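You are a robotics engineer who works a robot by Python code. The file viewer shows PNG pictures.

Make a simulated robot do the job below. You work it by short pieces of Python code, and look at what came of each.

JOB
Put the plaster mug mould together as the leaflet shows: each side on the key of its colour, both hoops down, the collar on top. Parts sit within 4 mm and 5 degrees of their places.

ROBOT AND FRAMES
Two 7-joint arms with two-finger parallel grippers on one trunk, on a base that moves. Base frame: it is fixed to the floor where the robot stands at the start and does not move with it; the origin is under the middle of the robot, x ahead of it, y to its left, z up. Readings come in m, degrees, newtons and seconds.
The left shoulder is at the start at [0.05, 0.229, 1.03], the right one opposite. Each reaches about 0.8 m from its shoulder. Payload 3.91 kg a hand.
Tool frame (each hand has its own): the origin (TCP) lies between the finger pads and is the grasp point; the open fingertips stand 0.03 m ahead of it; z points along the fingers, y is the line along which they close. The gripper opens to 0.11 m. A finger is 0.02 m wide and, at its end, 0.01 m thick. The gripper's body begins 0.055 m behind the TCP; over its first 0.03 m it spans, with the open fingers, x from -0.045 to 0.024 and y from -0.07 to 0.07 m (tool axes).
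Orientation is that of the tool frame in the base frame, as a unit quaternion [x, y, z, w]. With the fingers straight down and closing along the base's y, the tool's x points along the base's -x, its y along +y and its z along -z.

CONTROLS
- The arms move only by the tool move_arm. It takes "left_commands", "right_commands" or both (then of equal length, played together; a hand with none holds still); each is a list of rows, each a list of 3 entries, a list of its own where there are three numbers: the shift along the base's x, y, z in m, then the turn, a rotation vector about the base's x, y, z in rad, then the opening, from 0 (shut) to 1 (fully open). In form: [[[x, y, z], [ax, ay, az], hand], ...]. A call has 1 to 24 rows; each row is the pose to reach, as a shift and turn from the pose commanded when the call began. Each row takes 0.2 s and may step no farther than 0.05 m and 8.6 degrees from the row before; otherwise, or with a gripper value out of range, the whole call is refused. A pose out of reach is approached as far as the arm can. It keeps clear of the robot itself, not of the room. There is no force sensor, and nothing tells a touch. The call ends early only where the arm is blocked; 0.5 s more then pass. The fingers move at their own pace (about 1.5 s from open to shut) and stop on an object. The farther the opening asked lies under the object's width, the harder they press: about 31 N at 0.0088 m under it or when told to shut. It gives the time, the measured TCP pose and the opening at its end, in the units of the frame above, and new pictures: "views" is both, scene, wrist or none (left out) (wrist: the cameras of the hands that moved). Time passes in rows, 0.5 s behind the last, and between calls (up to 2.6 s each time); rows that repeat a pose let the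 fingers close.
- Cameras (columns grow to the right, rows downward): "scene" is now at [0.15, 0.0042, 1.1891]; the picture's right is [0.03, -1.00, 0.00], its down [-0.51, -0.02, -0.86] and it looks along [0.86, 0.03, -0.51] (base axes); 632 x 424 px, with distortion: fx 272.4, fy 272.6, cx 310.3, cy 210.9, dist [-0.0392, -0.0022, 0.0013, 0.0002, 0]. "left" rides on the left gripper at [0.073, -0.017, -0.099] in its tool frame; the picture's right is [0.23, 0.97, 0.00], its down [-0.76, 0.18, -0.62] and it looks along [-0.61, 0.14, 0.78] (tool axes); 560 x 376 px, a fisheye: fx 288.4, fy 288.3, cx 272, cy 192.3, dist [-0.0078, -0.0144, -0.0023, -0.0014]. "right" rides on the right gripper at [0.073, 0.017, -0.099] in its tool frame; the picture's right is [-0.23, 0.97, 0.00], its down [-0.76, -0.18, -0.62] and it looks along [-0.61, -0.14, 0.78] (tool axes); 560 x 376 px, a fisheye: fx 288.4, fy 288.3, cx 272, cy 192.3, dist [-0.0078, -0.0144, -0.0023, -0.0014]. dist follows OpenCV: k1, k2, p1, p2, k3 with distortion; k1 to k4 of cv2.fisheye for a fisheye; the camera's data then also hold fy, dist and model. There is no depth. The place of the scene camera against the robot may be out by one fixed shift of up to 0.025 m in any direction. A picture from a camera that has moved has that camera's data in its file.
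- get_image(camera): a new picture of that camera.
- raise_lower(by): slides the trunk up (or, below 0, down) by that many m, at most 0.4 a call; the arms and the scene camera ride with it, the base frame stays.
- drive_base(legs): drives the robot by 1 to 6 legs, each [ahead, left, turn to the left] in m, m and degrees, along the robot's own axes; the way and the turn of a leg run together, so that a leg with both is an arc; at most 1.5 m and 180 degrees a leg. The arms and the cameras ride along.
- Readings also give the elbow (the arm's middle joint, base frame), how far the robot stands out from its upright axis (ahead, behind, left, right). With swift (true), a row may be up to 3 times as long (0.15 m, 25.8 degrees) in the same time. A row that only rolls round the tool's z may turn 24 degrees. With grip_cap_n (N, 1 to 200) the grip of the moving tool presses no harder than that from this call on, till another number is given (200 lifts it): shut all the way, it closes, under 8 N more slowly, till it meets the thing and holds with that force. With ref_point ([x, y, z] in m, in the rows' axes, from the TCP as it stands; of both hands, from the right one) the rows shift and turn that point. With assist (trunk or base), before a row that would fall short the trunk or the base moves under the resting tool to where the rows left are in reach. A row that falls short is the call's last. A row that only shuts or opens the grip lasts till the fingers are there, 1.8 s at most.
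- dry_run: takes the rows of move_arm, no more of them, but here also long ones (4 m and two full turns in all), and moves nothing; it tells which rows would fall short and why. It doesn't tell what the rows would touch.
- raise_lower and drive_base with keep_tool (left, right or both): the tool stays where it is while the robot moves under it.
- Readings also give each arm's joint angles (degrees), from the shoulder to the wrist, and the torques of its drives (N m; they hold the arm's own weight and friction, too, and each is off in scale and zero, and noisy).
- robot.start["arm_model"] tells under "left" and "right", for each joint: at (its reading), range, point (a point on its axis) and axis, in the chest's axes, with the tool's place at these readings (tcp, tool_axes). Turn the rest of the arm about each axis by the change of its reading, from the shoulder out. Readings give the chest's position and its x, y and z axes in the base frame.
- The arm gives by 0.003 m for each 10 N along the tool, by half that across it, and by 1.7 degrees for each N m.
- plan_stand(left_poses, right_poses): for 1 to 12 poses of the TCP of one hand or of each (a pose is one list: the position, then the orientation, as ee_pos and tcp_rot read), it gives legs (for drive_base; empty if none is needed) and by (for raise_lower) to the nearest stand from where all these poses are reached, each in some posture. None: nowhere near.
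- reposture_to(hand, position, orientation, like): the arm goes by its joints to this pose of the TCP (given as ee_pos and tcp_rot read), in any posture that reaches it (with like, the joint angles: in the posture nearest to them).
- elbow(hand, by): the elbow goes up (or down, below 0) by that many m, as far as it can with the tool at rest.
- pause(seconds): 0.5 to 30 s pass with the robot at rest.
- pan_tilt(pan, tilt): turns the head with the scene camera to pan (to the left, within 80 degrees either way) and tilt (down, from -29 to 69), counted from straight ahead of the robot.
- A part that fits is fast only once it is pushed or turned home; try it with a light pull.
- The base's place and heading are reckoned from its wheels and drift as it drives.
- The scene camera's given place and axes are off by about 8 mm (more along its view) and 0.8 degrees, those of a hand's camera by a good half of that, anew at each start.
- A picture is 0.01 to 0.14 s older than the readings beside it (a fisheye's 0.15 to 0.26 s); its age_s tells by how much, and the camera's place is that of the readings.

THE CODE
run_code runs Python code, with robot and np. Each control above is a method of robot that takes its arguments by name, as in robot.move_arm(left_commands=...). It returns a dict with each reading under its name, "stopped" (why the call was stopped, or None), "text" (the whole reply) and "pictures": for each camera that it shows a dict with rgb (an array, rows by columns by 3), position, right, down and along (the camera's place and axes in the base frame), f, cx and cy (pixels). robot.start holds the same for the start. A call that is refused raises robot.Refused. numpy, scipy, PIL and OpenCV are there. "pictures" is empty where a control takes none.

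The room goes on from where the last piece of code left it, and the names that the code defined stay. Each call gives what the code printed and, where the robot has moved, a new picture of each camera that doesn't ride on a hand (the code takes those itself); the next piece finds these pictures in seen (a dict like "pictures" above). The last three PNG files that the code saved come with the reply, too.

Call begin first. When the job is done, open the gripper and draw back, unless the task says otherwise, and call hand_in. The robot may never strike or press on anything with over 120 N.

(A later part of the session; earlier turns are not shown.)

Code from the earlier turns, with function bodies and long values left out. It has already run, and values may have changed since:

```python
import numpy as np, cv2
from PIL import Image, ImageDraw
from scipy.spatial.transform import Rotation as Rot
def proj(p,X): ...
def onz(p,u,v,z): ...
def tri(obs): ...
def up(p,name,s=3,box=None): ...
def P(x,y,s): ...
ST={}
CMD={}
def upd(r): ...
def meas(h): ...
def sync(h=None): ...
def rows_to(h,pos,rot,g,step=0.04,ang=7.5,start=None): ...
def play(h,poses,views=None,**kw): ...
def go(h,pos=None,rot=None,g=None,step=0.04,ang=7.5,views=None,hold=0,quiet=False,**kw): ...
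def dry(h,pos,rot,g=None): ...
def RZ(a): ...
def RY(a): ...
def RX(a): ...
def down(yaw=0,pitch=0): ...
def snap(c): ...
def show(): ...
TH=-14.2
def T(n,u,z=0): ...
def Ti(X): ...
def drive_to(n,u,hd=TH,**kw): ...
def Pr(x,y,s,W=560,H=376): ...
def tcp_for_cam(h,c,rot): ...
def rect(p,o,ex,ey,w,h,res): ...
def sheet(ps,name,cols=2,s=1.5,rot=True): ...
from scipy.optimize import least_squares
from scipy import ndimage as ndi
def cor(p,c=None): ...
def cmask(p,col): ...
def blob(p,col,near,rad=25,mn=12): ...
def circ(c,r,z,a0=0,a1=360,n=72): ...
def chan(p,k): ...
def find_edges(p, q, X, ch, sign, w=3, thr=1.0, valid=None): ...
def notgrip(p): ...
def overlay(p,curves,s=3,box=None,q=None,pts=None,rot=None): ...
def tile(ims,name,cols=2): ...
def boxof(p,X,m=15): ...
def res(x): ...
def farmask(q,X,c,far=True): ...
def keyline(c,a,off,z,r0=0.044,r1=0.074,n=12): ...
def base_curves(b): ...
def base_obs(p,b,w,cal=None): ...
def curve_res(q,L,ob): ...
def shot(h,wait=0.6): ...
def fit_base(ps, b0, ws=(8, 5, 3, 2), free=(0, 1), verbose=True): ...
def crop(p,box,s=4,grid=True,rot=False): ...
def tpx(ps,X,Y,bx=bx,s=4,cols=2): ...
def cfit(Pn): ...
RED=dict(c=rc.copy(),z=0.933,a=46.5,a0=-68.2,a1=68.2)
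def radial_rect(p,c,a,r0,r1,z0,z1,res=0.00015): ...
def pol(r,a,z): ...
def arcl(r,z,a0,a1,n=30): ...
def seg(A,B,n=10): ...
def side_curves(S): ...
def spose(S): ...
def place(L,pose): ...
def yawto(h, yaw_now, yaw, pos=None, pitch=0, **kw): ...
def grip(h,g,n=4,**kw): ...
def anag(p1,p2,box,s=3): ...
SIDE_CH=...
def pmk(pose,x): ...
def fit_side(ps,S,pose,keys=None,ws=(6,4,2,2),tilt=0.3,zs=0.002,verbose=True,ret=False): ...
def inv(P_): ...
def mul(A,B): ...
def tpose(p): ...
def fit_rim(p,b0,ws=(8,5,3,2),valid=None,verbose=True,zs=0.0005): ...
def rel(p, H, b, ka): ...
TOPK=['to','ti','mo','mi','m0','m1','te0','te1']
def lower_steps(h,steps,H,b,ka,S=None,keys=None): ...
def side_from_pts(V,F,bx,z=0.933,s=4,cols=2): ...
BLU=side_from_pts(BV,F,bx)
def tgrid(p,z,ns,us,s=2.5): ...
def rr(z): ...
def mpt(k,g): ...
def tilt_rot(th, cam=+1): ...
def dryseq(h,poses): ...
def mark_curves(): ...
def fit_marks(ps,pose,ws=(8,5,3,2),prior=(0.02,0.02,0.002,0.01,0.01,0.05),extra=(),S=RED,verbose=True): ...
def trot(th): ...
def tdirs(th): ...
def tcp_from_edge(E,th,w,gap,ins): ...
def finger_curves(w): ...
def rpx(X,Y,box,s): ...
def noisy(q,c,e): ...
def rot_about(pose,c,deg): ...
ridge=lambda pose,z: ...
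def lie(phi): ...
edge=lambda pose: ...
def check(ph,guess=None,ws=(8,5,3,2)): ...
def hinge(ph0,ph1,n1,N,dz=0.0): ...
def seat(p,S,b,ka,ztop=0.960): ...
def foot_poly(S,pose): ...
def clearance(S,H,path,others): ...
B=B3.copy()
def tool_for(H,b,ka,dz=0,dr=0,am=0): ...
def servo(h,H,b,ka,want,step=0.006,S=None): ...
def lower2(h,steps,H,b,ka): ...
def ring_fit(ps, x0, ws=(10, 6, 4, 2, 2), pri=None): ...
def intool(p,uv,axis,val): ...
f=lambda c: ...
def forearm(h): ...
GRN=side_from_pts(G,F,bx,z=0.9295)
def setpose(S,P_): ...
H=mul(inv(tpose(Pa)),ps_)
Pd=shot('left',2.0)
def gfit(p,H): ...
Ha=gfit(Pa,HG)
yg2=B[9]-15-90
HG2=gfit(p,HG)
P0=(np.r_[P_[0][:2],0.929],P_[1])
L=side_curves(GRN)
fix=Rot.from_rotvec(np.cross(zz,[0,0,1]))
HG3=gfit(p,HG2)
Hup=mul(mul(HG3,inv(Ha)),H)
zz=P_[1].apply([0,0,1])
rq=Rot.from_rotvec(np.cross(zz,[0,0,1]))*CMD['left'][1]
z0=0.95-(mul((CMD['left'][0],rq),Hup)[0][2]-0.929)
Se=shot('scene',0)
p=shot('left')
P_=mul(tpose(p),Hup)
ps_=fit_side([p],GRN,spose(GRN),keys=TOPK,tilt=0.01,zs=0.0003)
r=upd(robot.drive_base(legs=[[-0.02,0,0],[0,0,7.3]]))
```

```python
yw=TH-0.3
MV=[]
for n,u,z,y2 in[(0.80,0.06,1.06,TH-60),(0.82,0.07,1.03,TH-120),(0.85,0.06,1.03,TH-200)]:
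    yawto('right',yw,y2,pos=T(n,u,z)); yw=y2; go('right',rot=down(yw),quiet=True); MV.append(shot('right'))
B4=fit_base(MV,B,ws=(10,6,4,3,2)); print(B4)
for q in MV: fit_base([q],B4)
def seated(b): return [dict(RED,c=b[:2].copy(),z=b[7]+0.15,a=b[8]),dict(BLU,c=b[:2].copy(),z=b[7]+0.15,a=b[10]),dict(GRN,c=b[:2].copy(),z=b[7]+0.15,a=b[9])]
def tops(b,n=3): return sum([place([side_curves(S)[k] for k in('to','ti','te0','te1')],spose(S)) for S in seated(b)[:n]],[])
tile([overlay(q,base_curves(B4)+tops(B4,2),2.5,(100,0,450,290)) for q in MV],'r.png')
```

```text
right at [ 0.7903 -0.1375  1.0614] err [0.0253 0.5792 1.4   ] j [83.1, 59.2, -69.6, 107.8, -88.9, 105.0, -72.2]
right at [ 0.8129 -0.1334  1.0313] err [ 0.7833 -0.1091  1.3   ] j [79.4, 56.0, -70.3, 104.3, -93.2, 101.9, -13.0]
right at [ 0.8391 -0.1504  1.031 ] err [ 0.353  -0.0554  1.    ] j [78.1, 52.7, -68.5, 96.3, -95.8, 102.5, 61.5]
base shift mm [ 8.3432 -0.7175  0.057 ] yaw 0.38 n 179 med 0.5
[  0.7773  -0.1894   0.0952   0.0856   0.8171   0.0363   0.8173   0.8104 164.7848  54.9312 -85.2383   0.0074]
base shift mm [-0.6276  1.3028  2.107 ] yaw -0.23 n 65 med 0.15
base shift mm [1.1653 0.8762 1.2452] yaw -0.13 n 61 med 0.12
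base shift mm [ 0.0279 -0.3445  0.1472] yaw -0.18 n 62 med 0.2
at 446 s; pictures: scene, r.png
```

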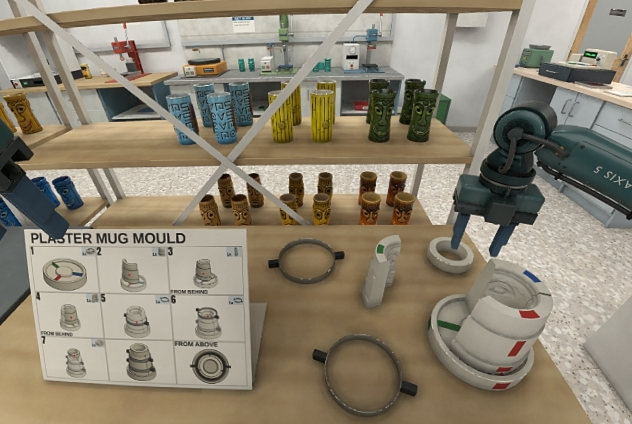

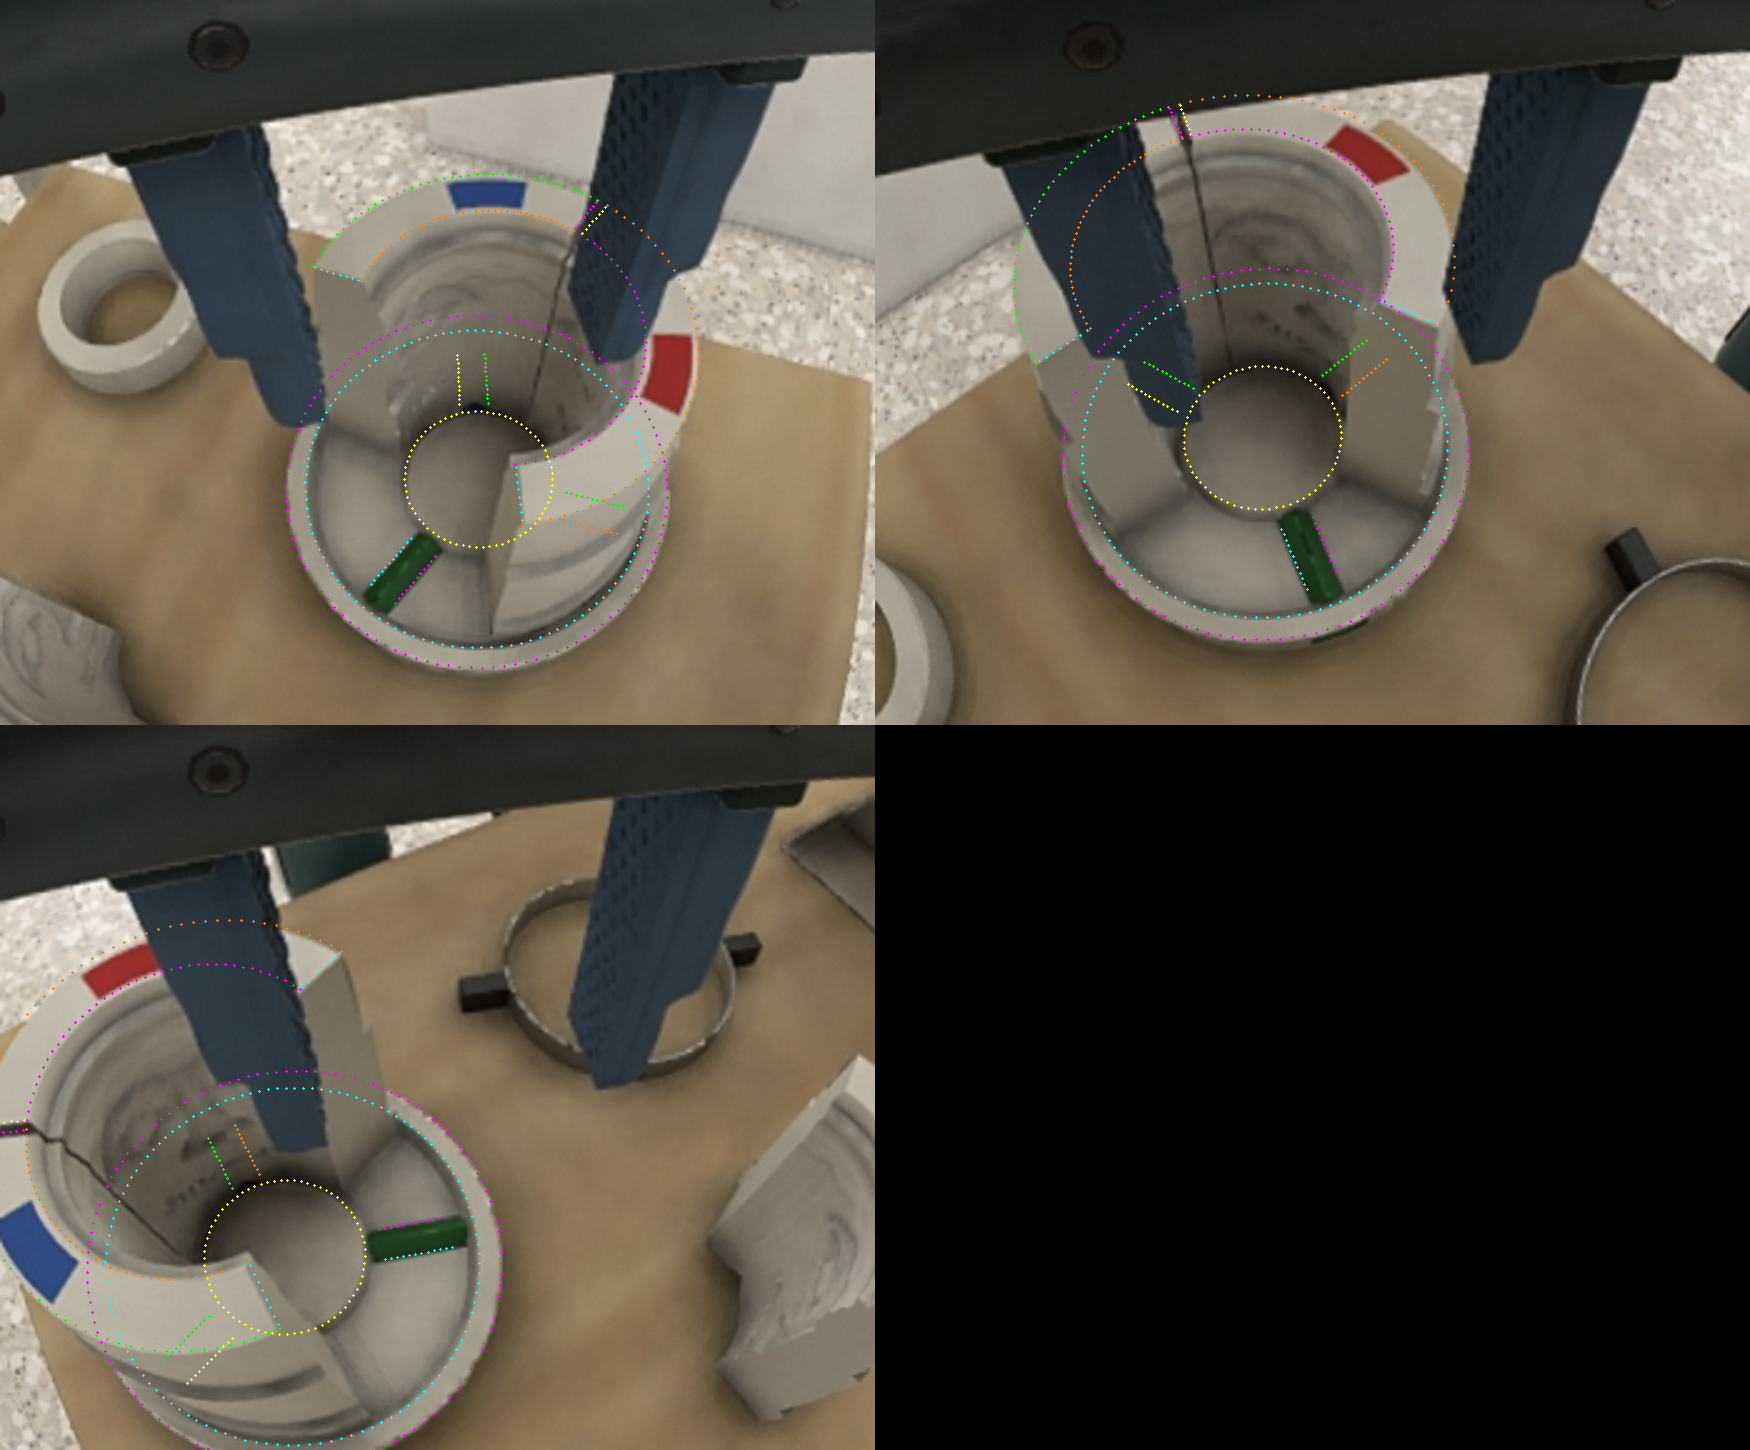

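```python
B=B4.copy()
am=GRN['a']-15; gp=np.r_[GRN['c'],0.9255]+pol(0.0543,am,0); y2=am+90-360
yawto('right',yw,y2,pos=gp+[0,0,0.10]); yw=y2
go('right',gp+[0,0,0.07],down(yw),g=0.062/0.11,step=0.015); p=shot('right')
ps_=fit_side([p],GRN,spose(GRN),keys=TOPK,tilt=0.01,zs=0.0003,ws=(10,8,5,3,2,2)); setpose(GRN,ps_); print(GRN)
overlay(p,place(side_curves(GRN),ps_),4,(120,0,420,260)).save('r.png')
```

```text
right at [ 0.9614 -0.0434  1.0249] err [-0.6268  1.6623 -0.6   ] j [83.0, 22.7, -72.2, 66.3, -102.2, 101.4, 75.3]
right at [ 0.9619 -0.0441  0.9958] err mm [-0.1268  0.9623  0.3   ] rot err [-0.12  0.3   0.09] w 0.0621 t 449.0
side d mm [-2.1834 -0.4923  2.9304] deg [ 0.   -0.   -3.61] n 83 med 0.9
{'c': array([ 0.9193, -0.0817]), 'z': np.float64(0.9292832542254572), 'a': np.float64(53.13639939341848), 'a0': -68.3, 'a1': 38.2}
at 450 s; pictures: scene, r.png
```

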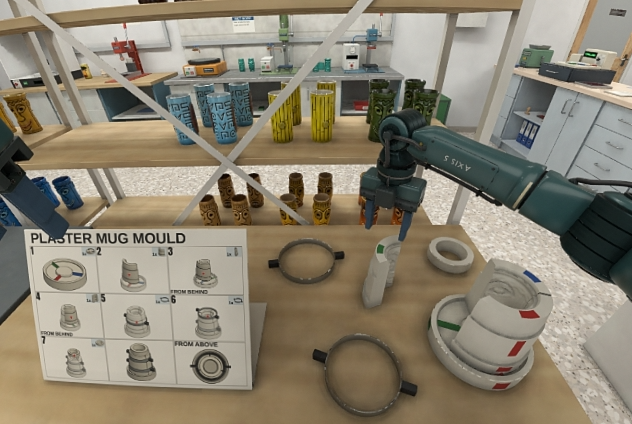

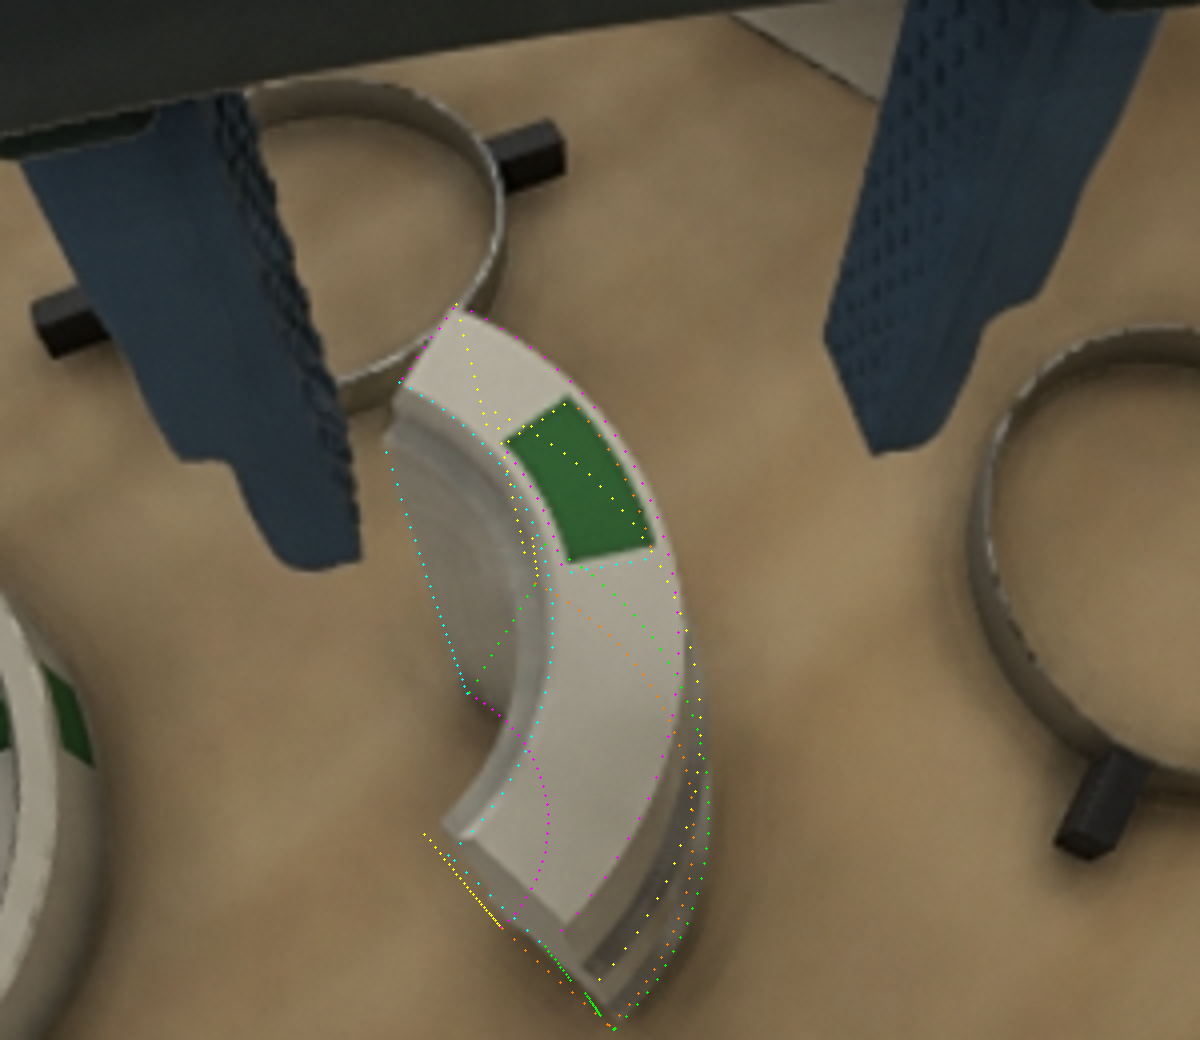

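```python
F={k:[(1199-a,1039-b)] for k,(a,b) in dict(o0=(567,923),i0=(475,836),o1=(460,308),i1=(404,385),mo0=(657,546),mi0=(568,564),mo1=(570,395),mi1=(505,440)).items()}
Gn=side_from_pts([p],F,(120,0,420,260),z=0.9295); GRN.update(c=Gn['c'],a=Gn['a']%360)
GK2=['to','ti','mo','mi','m0','m1','te1']
ps_=fit_side([p],GRN,spose(GRN),keys=GK2,tilt=0.01,zs=0.0003,ws=(3,2)); setpose(GRN,ps_)
am=GRN['a']-15; gp=np.r_[GRN['c'],0.9255]+pol(0.0543,am,0); yw=am+90-360
go('right',gp+[0,0,0.04],down(yw),step=0.015)
go('right',gp,down(yw),step=0.015)
Pa=shot('right'); ps_=fit_side([Pa],GRN,spose(GRN),keys=GK2,tilt=0.01,zs=0.0003,ws=(4,3,2)); H=mul(inv(tpose(Pa)),ps_); print(H[0],H[1].as_euler('xyz',degrees=True))
overlay(Pa,place(side_curves(GRN),ps_),3,(130,0,420,280)).save('r.png')
```

```text
[  0.9196  -0.0801   0.9294  54.8278 -67.1229  37.1638  13.752 ] rms 0.37691242066767
side d mm [-0.5608 -0.4318  0.2673] deg [-0.  -0.  -0.2] n 75 med 0.89
right at [ 0.9606 -0.0445  0.9649] err mm [-0.3019  1.41   -0.6   ] rot err [-0.16  0.2   0.21] w 0.0621 t 450.6
right at [ 0.9596 -0.0444  0.9254] err mm [-1.3019  1.51   -0.1   ] rot err [-0.16  0.2   0.21] w 0.0621 t 451.6
side d mm [-0.5832 -0.4221 -0.2473] deg [-0.   -0.   -0.66] n 58 med 0.37
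[ 0.0011  0.0552 -0.0029] [ 179.8379    0.4072 -104.2823]
at 452 s; pictures: scene, r.png
```

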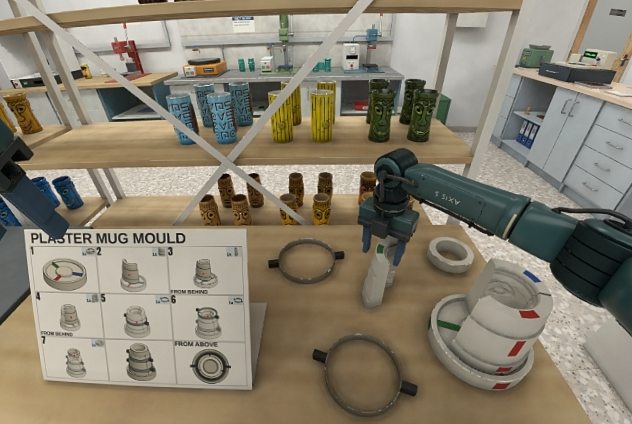

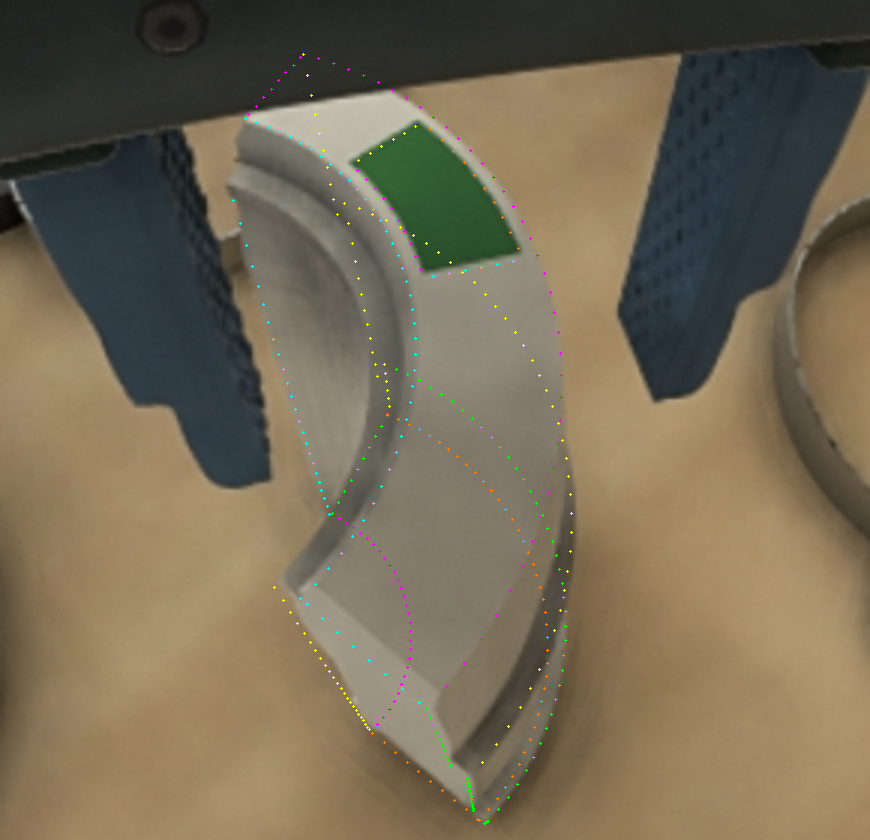

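```python
grip('right',0.036/0.11,3); grip('right',0.030/0.11,2); grip('right',0.024/0.11,2); grip('right',0.0,4)
Pb=shot('right')
go('right',gp+[0,0,0.02],step=0.007)
Pc=shot('right')
bx=(200,0,380,260); tile([crop(Pb,bx,5),anag(Pa,Pc,bx,5).rotate(180)],'r.png')
```

```text
width 0.0359
width 0.0304
width 0.0285
width 0.0287
right at [ 0.9592 -0.0444  0.9467] err mm [-1.7019  1.51    1.2   ] rot err [-0.16  0.2   0.06] w 0.0287 t 458.3
at 459 s; pictures: scene, r.png
```

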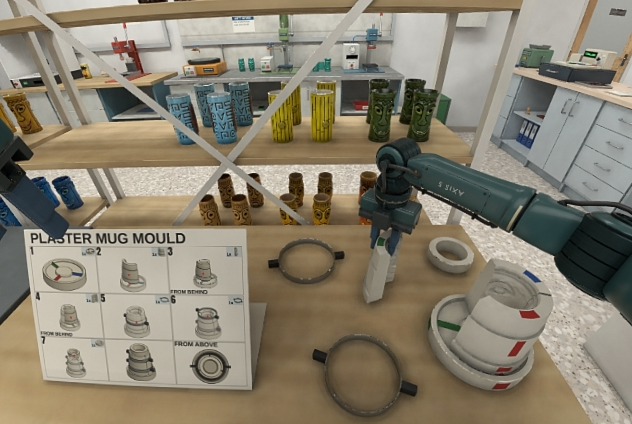

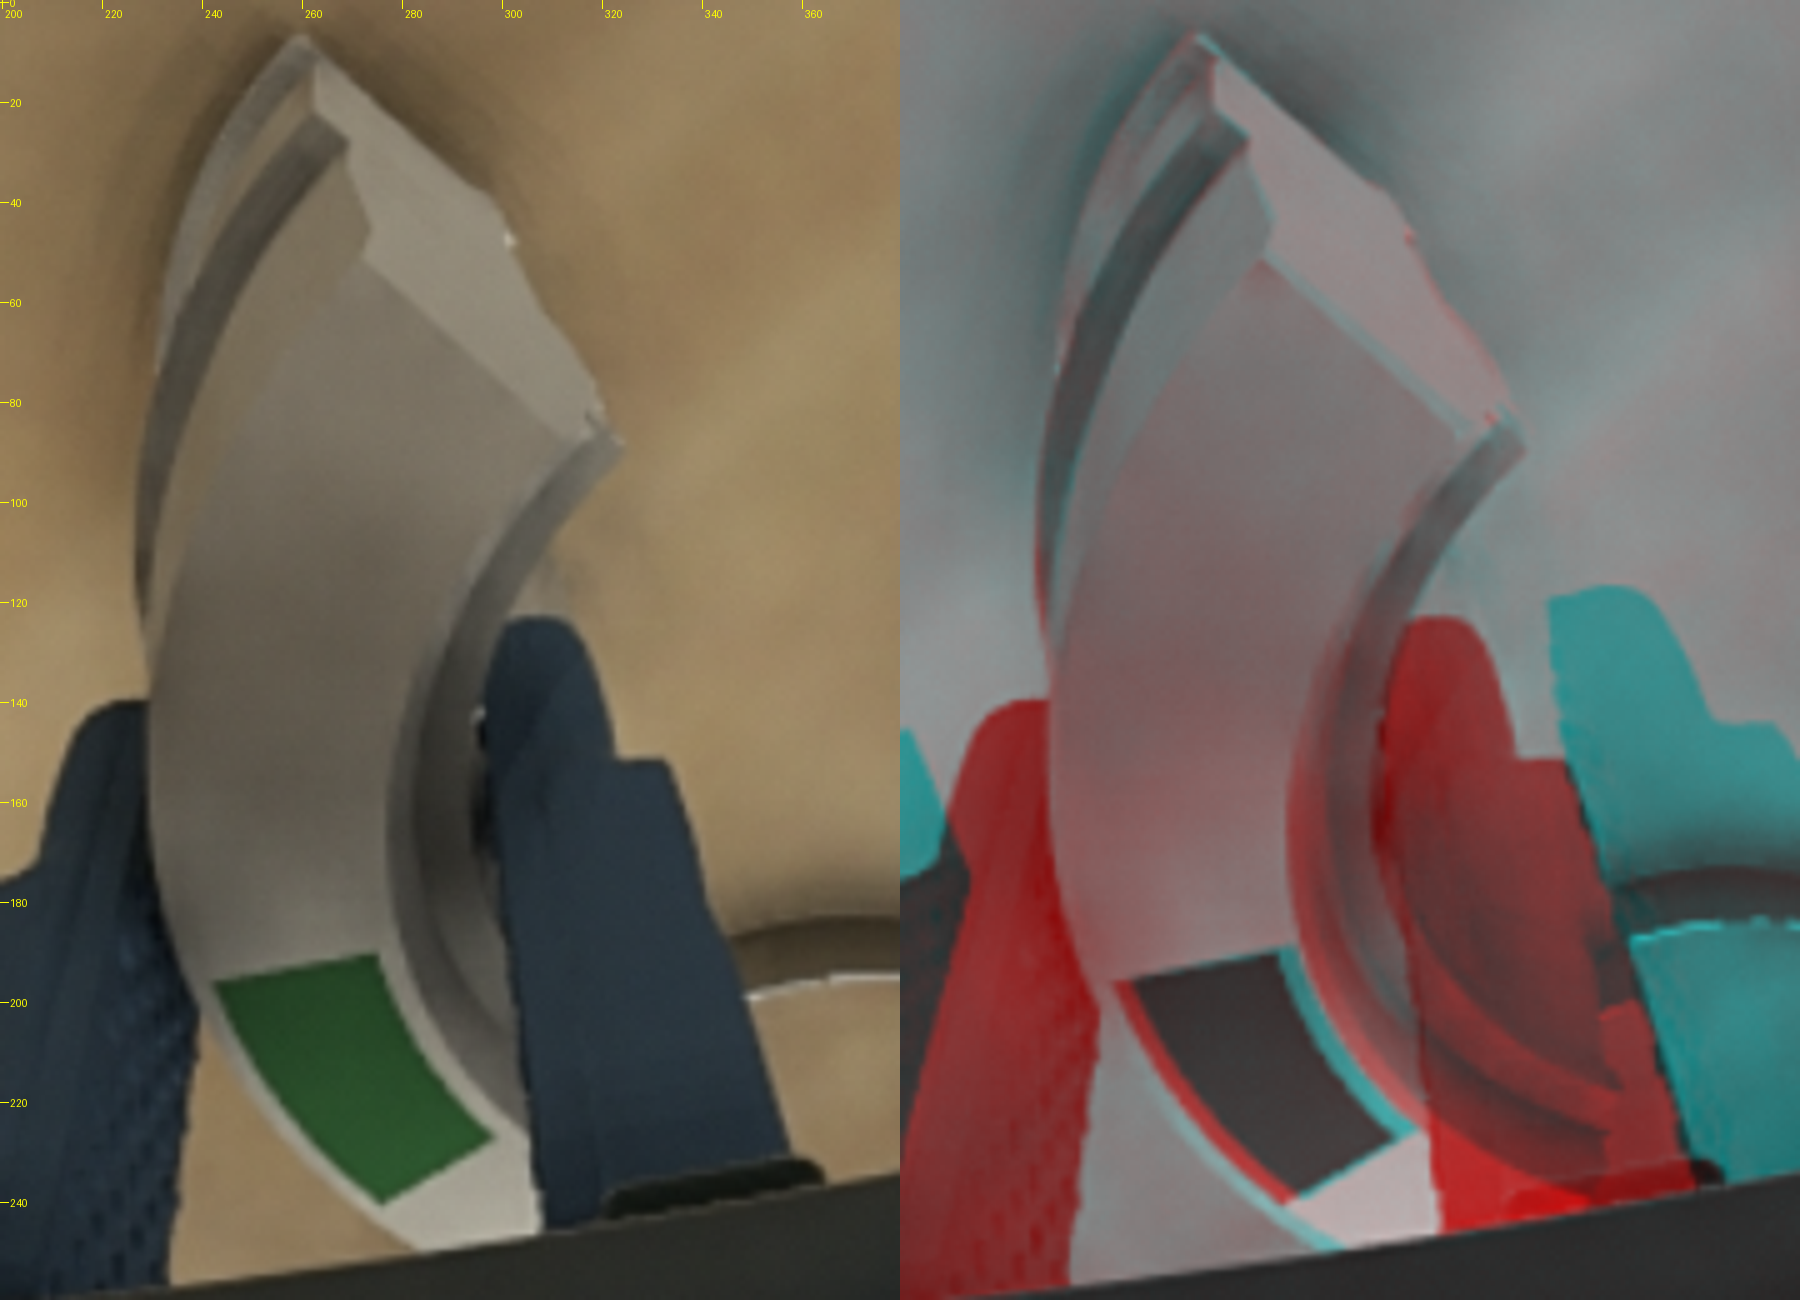

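```python
pts=dict(o0=(360,258),i0=(565,440),mo0=(213,983),mi0=(378,952),mo1=(382,1206),mi1=(495,1137),lui=(349,145),luo=(316,110),llo=(303,35),fi=(487,191))
def mp(k,x):
    a0,ab=x[4],x[5]
    return dict(o0=pol(.066,a0,0),i0=pol(.048,a0,0),mo0=pol(.0638,-13.7,0),mi0=pol(.0503,-13.7,0),mo1=pol(.0638,13.7,0),mi1=pol(.0503,13.7,0),lui=pol(.0693,ab,-.045),luo=pol(.0727,ab,-.045),llo=pol(.081,ab,-.122),fi=pol(.0415,ab,-.15))[k]
ob={k:tpx([Pb],*v,bx=bx,s=5) for k,v in pts.items()}
f=lambda x: np.r_[np.concatenate([proj(o[0],x[:3]+RZ(x[3]).apply(mp(k,x)))[0]-o[1:] for k,o in ob.items()]),(x[2]-0.9295)/0.002]
s=least_squares(f,[*GRN['c'],0.9295,GRN['a'],-67.5,-69],x_scale=[1e-3]*3+[1]*3); print(s.x,s.fun.round(1))
HG=mul(inv(tpose(Pb)),(s.x[:3],RZ(s.x[3]))); print(HG[0],HG[1].as_euler('xyz',degrees=True))
anag(Pb,Pc,bx,4).save('a.png')
kg=B[9]; RP,BP,GP=seated(B)
tq=tool_for(HG,B,kg,0.045,0.035,-15); print(Ti(tq[0]))
way=[(gp+[0,0,0.08],CMD['right'][1]),tq]
path=[]; st=CMD['right']
for w_ in way: path+=rows_to('right',w_[0],w_[1],0.0,step=0.015,start=st); st=w_
print('clearance',clearance(GRN,HG,path,[RP,BP]))
```

```text
[  0.9192  -0.0768   0.9287  53.8574 -67.7111 -69.6921] [ 0.   0.8  0.8 -0.4  0.5  0.1 -0.5  0.2 -0.3 -0.4 -0.1  0.2  0.2 -1.6  1.2  0.7 -2.3  0.5 -1.2 -0.2 -0.4]
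[-0.0011  0.0534 -0.0022] [-179.9791    0.1068 -104.2436]
[0.8521 0.0784 1.0031]
clearance 0.03165174133189885
at 459 s; pictures: a.png
```

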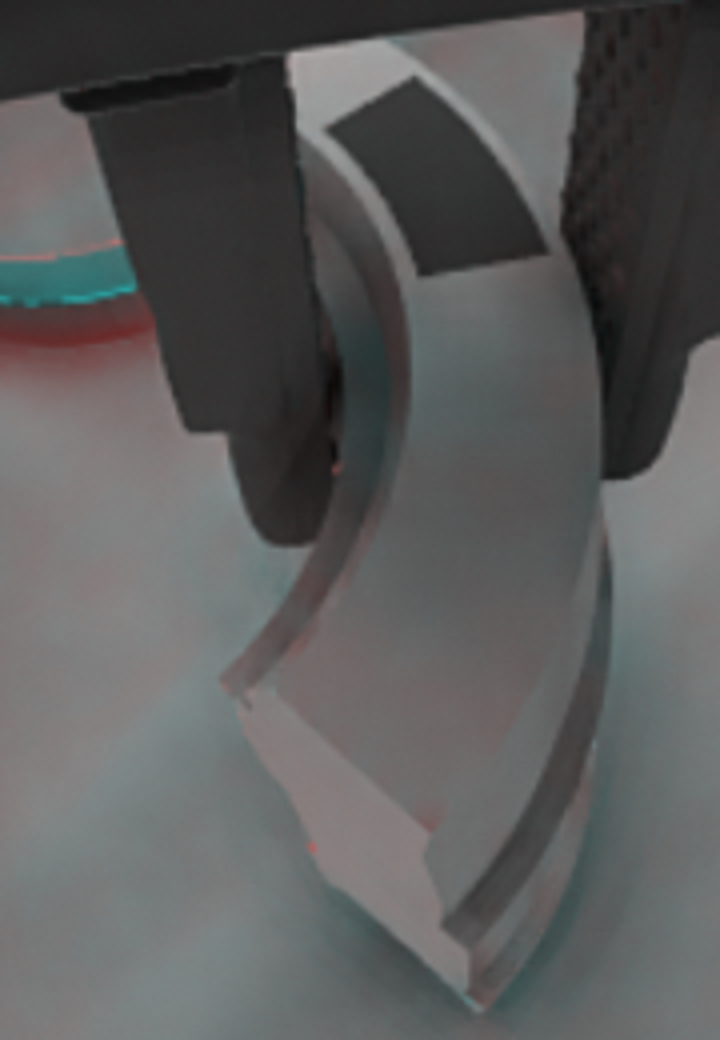

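```python
r=play('right',path)
servo('right',HG,B,kg,pol(0.028,kg-15,0.016),step=0.012)
servo('right',HG,B,kg,pol(0.010,kg-15,0.015),step=0.005)
p,b_,P_=servo('right',HG,B,kg,None); Se=shot('scene',0)
tile([overlay(p,place(side_curves(GRN),P_)[:2]+base_curves(b_)+tops(b_,2),3,(170,0,490,280)),crop(Se,(390,220,590,420),4,False)],'r.png')
```

```text
foot-base [27.3 23.  45.5] radial,tang [34.5 -9.2] yaw -0.06 base seen [-1.6  0.5 -0. ]
foot-base [21.6 17.1 15.6] radial,tang [26.4 -7.9] yaw -0.0 base seen [-0.7  1.9 -0. ]
foot-base [ 8.3  5.2 16.3] radial,tang [ 9.  -3.8] yaw -0.09 base seen [-1.5  3.5  0. ]
at 466 s; pictures: scene, r.png
```

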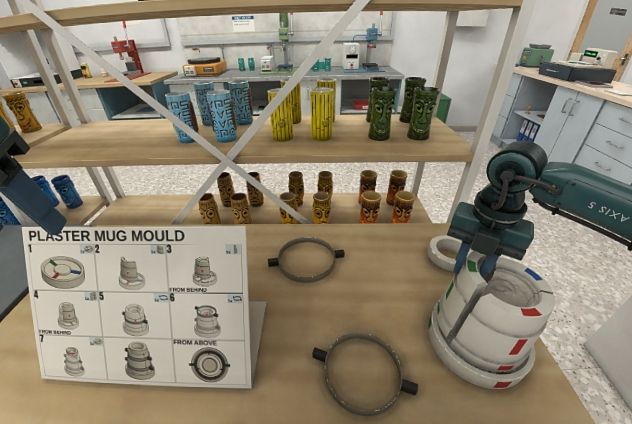

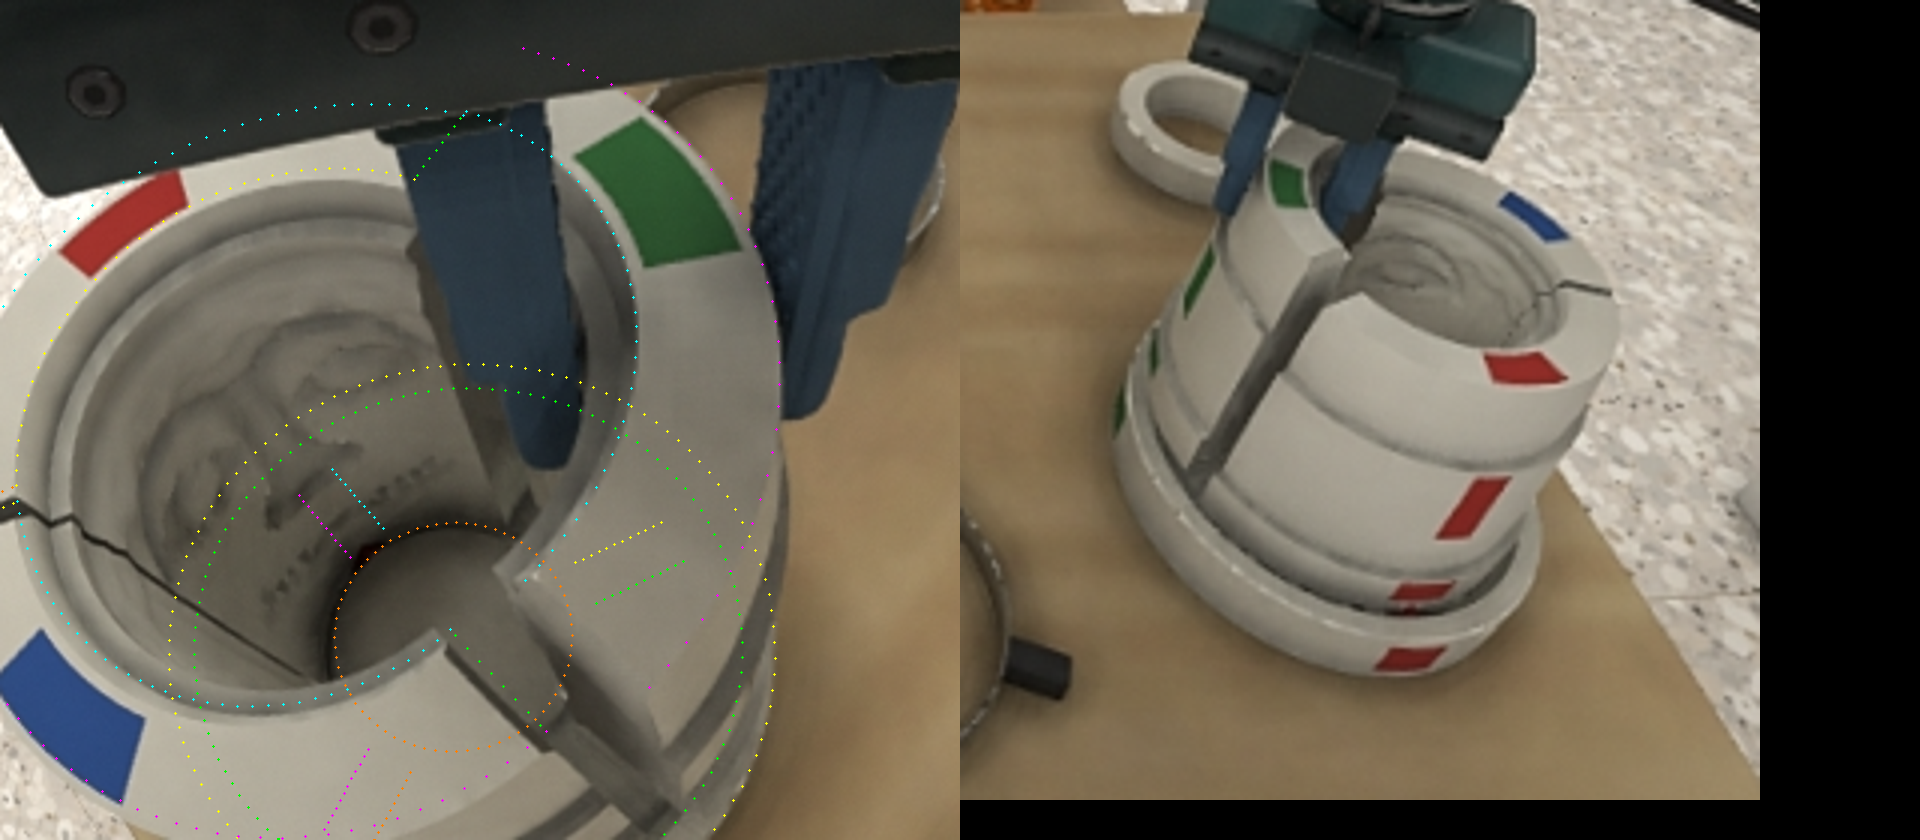

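```python
AK=['ti','mo','mi','m0','m1','to']
def fit_asm(p,poses,Ss,ws=(8,5,3,2),keys=AK,zs=0.001,x0=None,valid=None,verbose=True):
    # rigid x,y,z,yaw of several seated sides about the base's axis
    c=np.r_[B[:2],0]; L=[];ch=[]
    for P_,S in zip(poses,Ss):
        cv=side_curves(S)
        for k in keys: L.append(place([cv[k]],P_)[0]); ch.append(k)
    mk=lambda x:[c+x[:3]+RZ(x[3]).apply(X-c) for X in L]
    x=np.zeros(4) if x0 is None else x0; q=cor(p); ng=notgrip(p)
    if valid is not None: ng=ng&valid
    cm=ndi.binary_dilation(cmask(p,'r')|cmask(p,'g')|cmask(p,'b'),iterations=2)
    for w in ws:
        o=[(j,)+find_edges(p,q,X,SIDE_CH[k][0],0,w if k[0]=='m' else min(w,3),SIDE_CH[k][1] if k[0]=='m' else 3,(ng|cm) if k[0]=='m' else ng&~cm) for j,(k,X) in enumerate(zip(ch,mk(x))) if k[0]=='m' or w<=5]
        s=least_squares(lambda x: np.r_[curve_res(q,mk(x),o),x[2]/zs,x[3]/0.5],x,loss='cauchy',f_scale=0.6,x_scale=[1e-3]*3+[1]); x=s.x
    if verbose: print('asm',(x[:3]*1000).round(1),x[3].round(2),'n',len(s.fun),'med',np.median(abs(s.fun)).round(2))
    return x,mk(x)
for q in MV:
    b_=fit_base([q],B)
    for S in seated(b_)[:2]: fit_side([q],S,spose(S),keys=AK,tilt=0.01,zs=0.0003,ws=(3,2))
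x,La=fit_asm(p,[spose(RP),spose(BP)],[RP,BP])
foot=P_[0]+P_[1].apply([0,0,-0.15]); d=foot-np.r_[B[:2],B[7]]-x[:3]; print(RZ(-(kg-15)).apply(d)*1000)
overlay(p,La,4,(170,0,520,280)).save('r.png')
```

```text
base shift mm [-0.6276  1.3028  2.107 ] yaw -0.23 n 65 med 0.15
side d mm [ 1.1063 -0.2815 -0.0247] deg [ 0.   -0.   -0.27] n 66 med 0.28
side d mm [ 0.3102  1.4448 -0.1061] deg [ 0.  -0.   0.5] n 83 med 0.35
base shift mm [1.1653 0.8762 1.2452] yaw -0.13 n 61 med 0.12
side d mm [ 1.9918  0.3392 -0.2306] deg [ 0.   -0.    0.12] n 83 med 0.36
side d mm [2.7362 1.9339 0.0054] deg [-0.  0. 14.] n 13 med 0.27
base shift mm [ 0.0279 -0.3445  0.1472] yaw -0.18 n 62 med 0.2
side d mm [ 1.7495 -0.0584 -0.1296] deg [-0.    0.    0.07] n 61 med 0.17
side d mm [0.4372 0.1855 0.0351] deg [ 0.   -0.    0.59] n 87 med 0.62
asm [-0.5  1.1 -0.3] -0.12 n 153 med 0.24
[10.4263  1.1128 16.6301]
at 466 s; pictures: r.png
```

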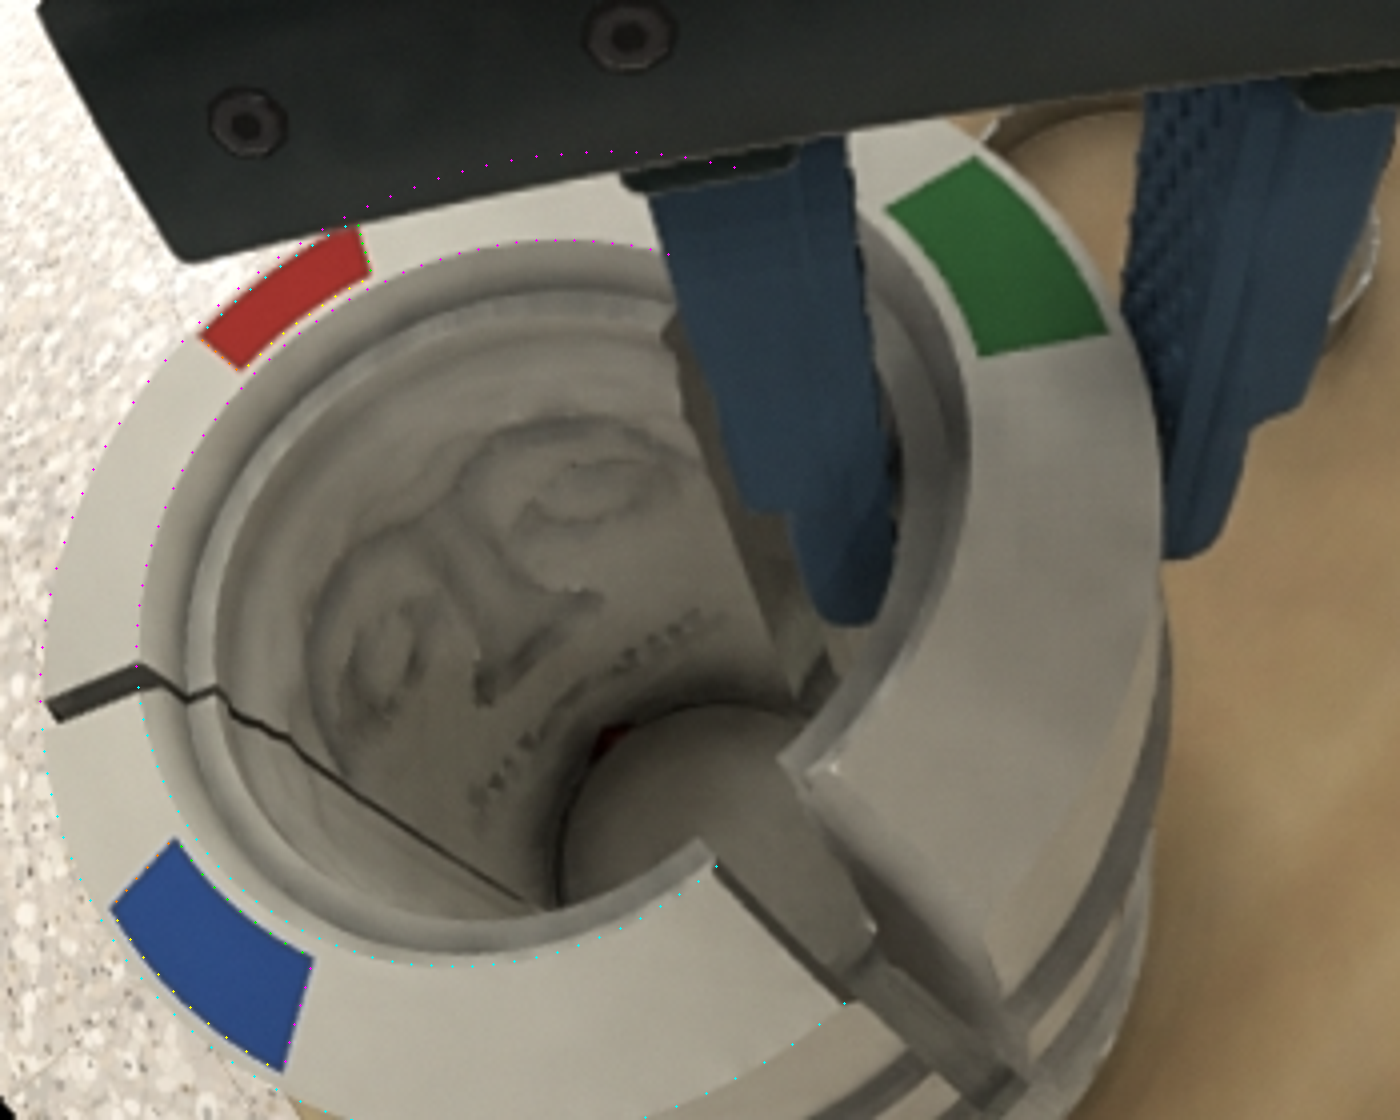

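```python
import inspect
def gstate(save=True,s=3):
    p=shot('right')
    x,La=fit_asm(p,[spose(RP),spose(BP)],[RP,BP])
    P_=mul(tpose(p),HG); foot=P_[0]+P_[1].apply([0,0,-.15]); d=foot-np.r_[B[:2],B[7]]-x[:3]
    a=np.radians(B[9]-15); er=np.array([np.cos(a),np.sin(a),0]); et=np.array([-np.sin(a),np.cos(a),0])
    print('rad %.1f tan %.1f z %.1f'%(d@er*1e3,d@et*1e3,d[2]*1e3),'tcp',p['tp'].round(4), 'yaw', P_[1].as_euler('xyz',degrees=True).round(2))
    if save:
        Image.fromarray(p['rgb']).resize((560*s,376*s),Image.BICUBIC).save('g.png')
    return p,d,er,et
p,d,er,et=gstate()
print(GP,RP,BP,RED,GRN)
```

```text
asm [-0.5  1.2 -0.3] -0.12 n 152 med 0.23
rad 10.6 tan 1.0 z 16.7 tcp [ 0.8256 -0.1476  0.9742] yaw [ 0.17 -0.12 54.85]
{'c': array([ 0.7773, -0.1894]), 'z': np.float64(0.9604197277572601), 'a': np.float64(54.93120424249337), 'a0': -68.3, 'a1': 38.2} {'c': array([ 0.7773, -0.1894]), 'z': np.float64(0.9604197277572601), 'a': np.float64(164.7848055471088), 'a0': -68.2, 'a1': 68.2} {'c': array([ 0.7773, -0.1894]), 'z': np.float64(0.9604197277572601), 'a': np.float64(-85.23826261415947), 'a0': -38.2, 'a1': 68.3} {'c': array([ 0.9707, -0.1545]), 'z': 0.933, 'a': 46.5, 'a0': -68.2, 'a1': 68.2} {'c': array([ 0.9191, -0.0805]), 'z': np.float64(0.9292832542254572), 'a': np.float64(54.63034447220791), 'a0': -68.3, 'a1': 38.2}
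at 467 s; pictures: scene, g.png
```

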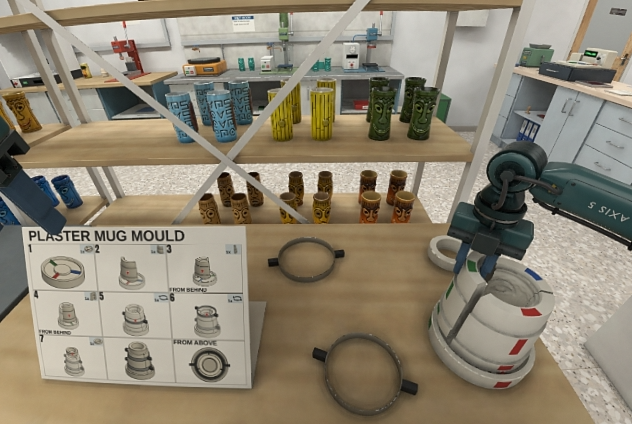

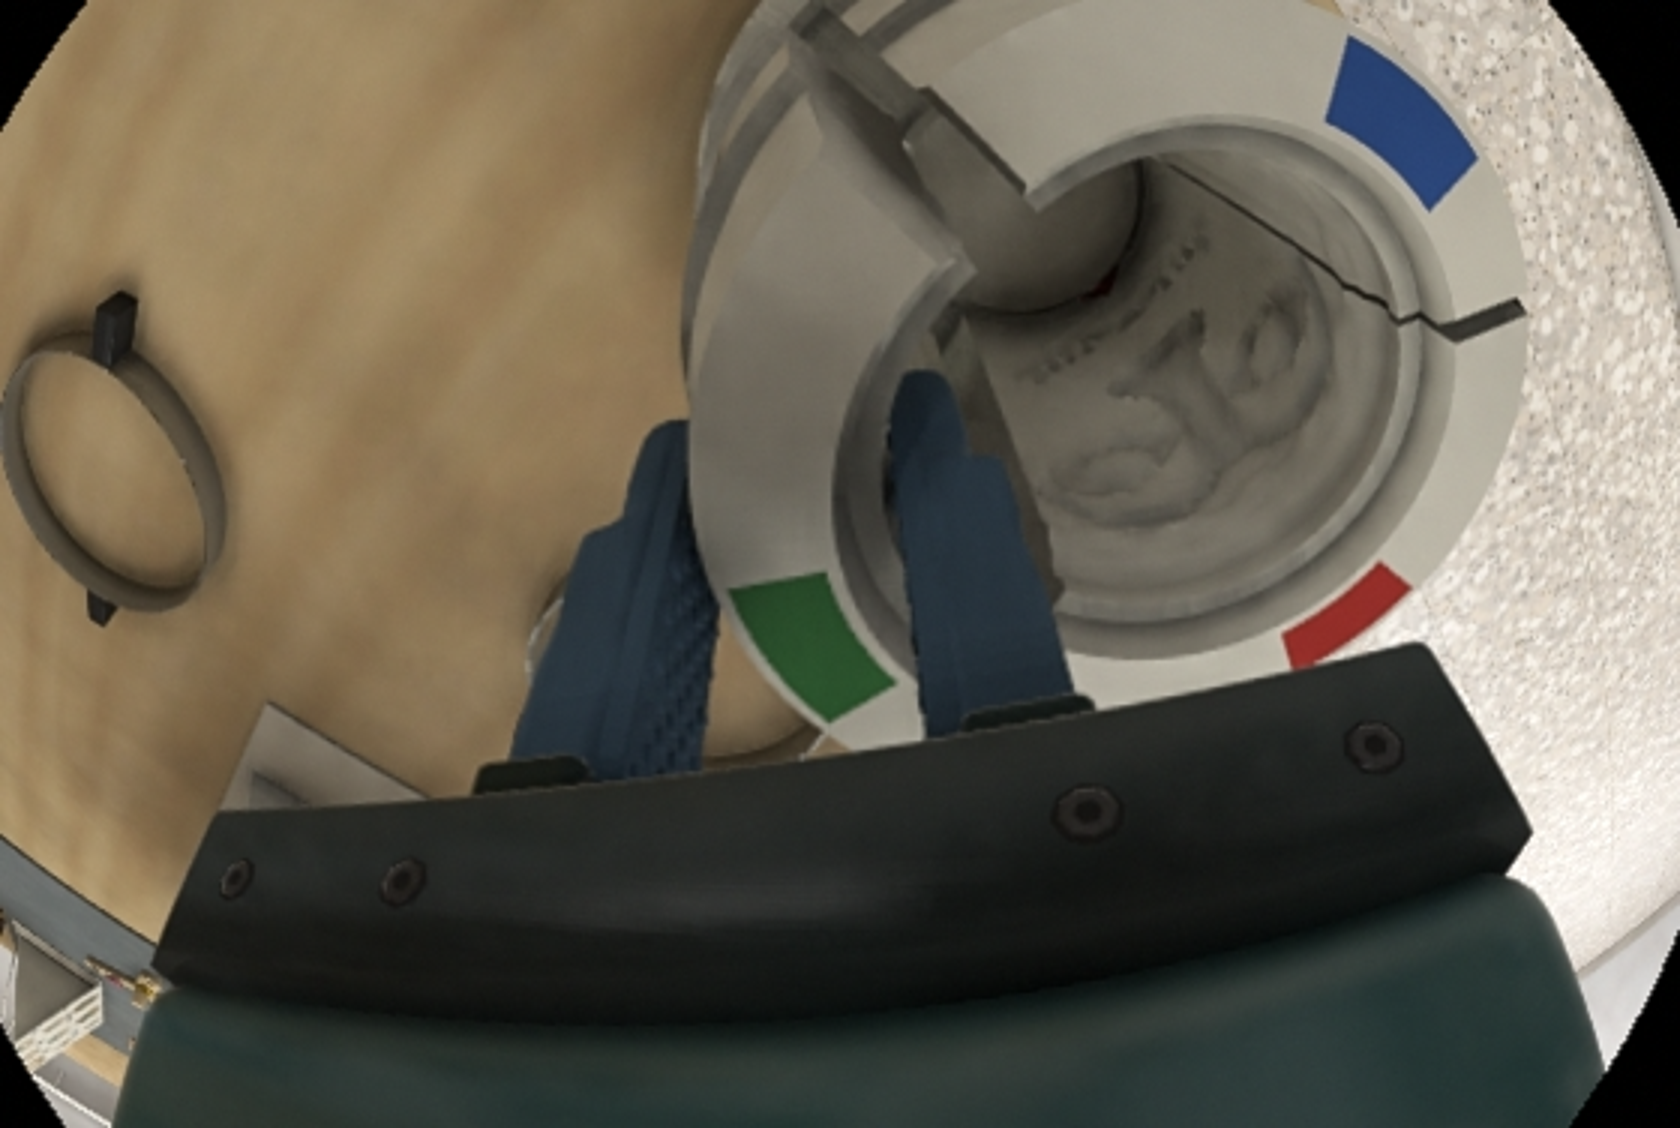

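```python
def nudge(h,dv,step=0.002):
    pos,rot=CMD[h]
    r=go(h,pos+np.array(dv),rot,step=step,quiet=True)
    print('cmd',CMD[h][0].round(4),'meas',meas(h)[0].round(4),'stopped',ST.get('stopped'))
nudge('right',-0.006*er-0.001*et+[0,0,-0.003])
p,d,er,et=gstate()
print([k for k in ST.keys()])
```

```text
cmd [ 0.8216 -0.1533  0.9701] meas [ 0.8207 -0.1523  0.9699] stopped None
asm [ 0.2  1.5 -1.1] -0.36 n 145 med 0.22
rad 4.5 tan 0.0 z 13.0 tcp [ 0.8207 -0.1523  0.97  ] yaw [ 0.07 -0.06 54.72]
['stopped', 'time_s', 'left_ee_pos', 'left_tcp_rot', 'left_grip_width', 'left_joint angles', 'left_joint torques', 'left_elbow', 'right_ee_pos', 'right_tcp_rot', 'right_grip_width', 'right_joint angles', 'right_joint torques', 'right_elbow', 'trunk travel left (down, up)', 'robot x, y, heading', 'stands out', 'chest position', 'chest axes', 'head pan, tilt', 'arm_model', "left joints allow a turn about the tool's z of", "right joints allow a turn about the tool's z of", 'stopped in leg 1']
at 468 s; pictures: scene, g.png
```

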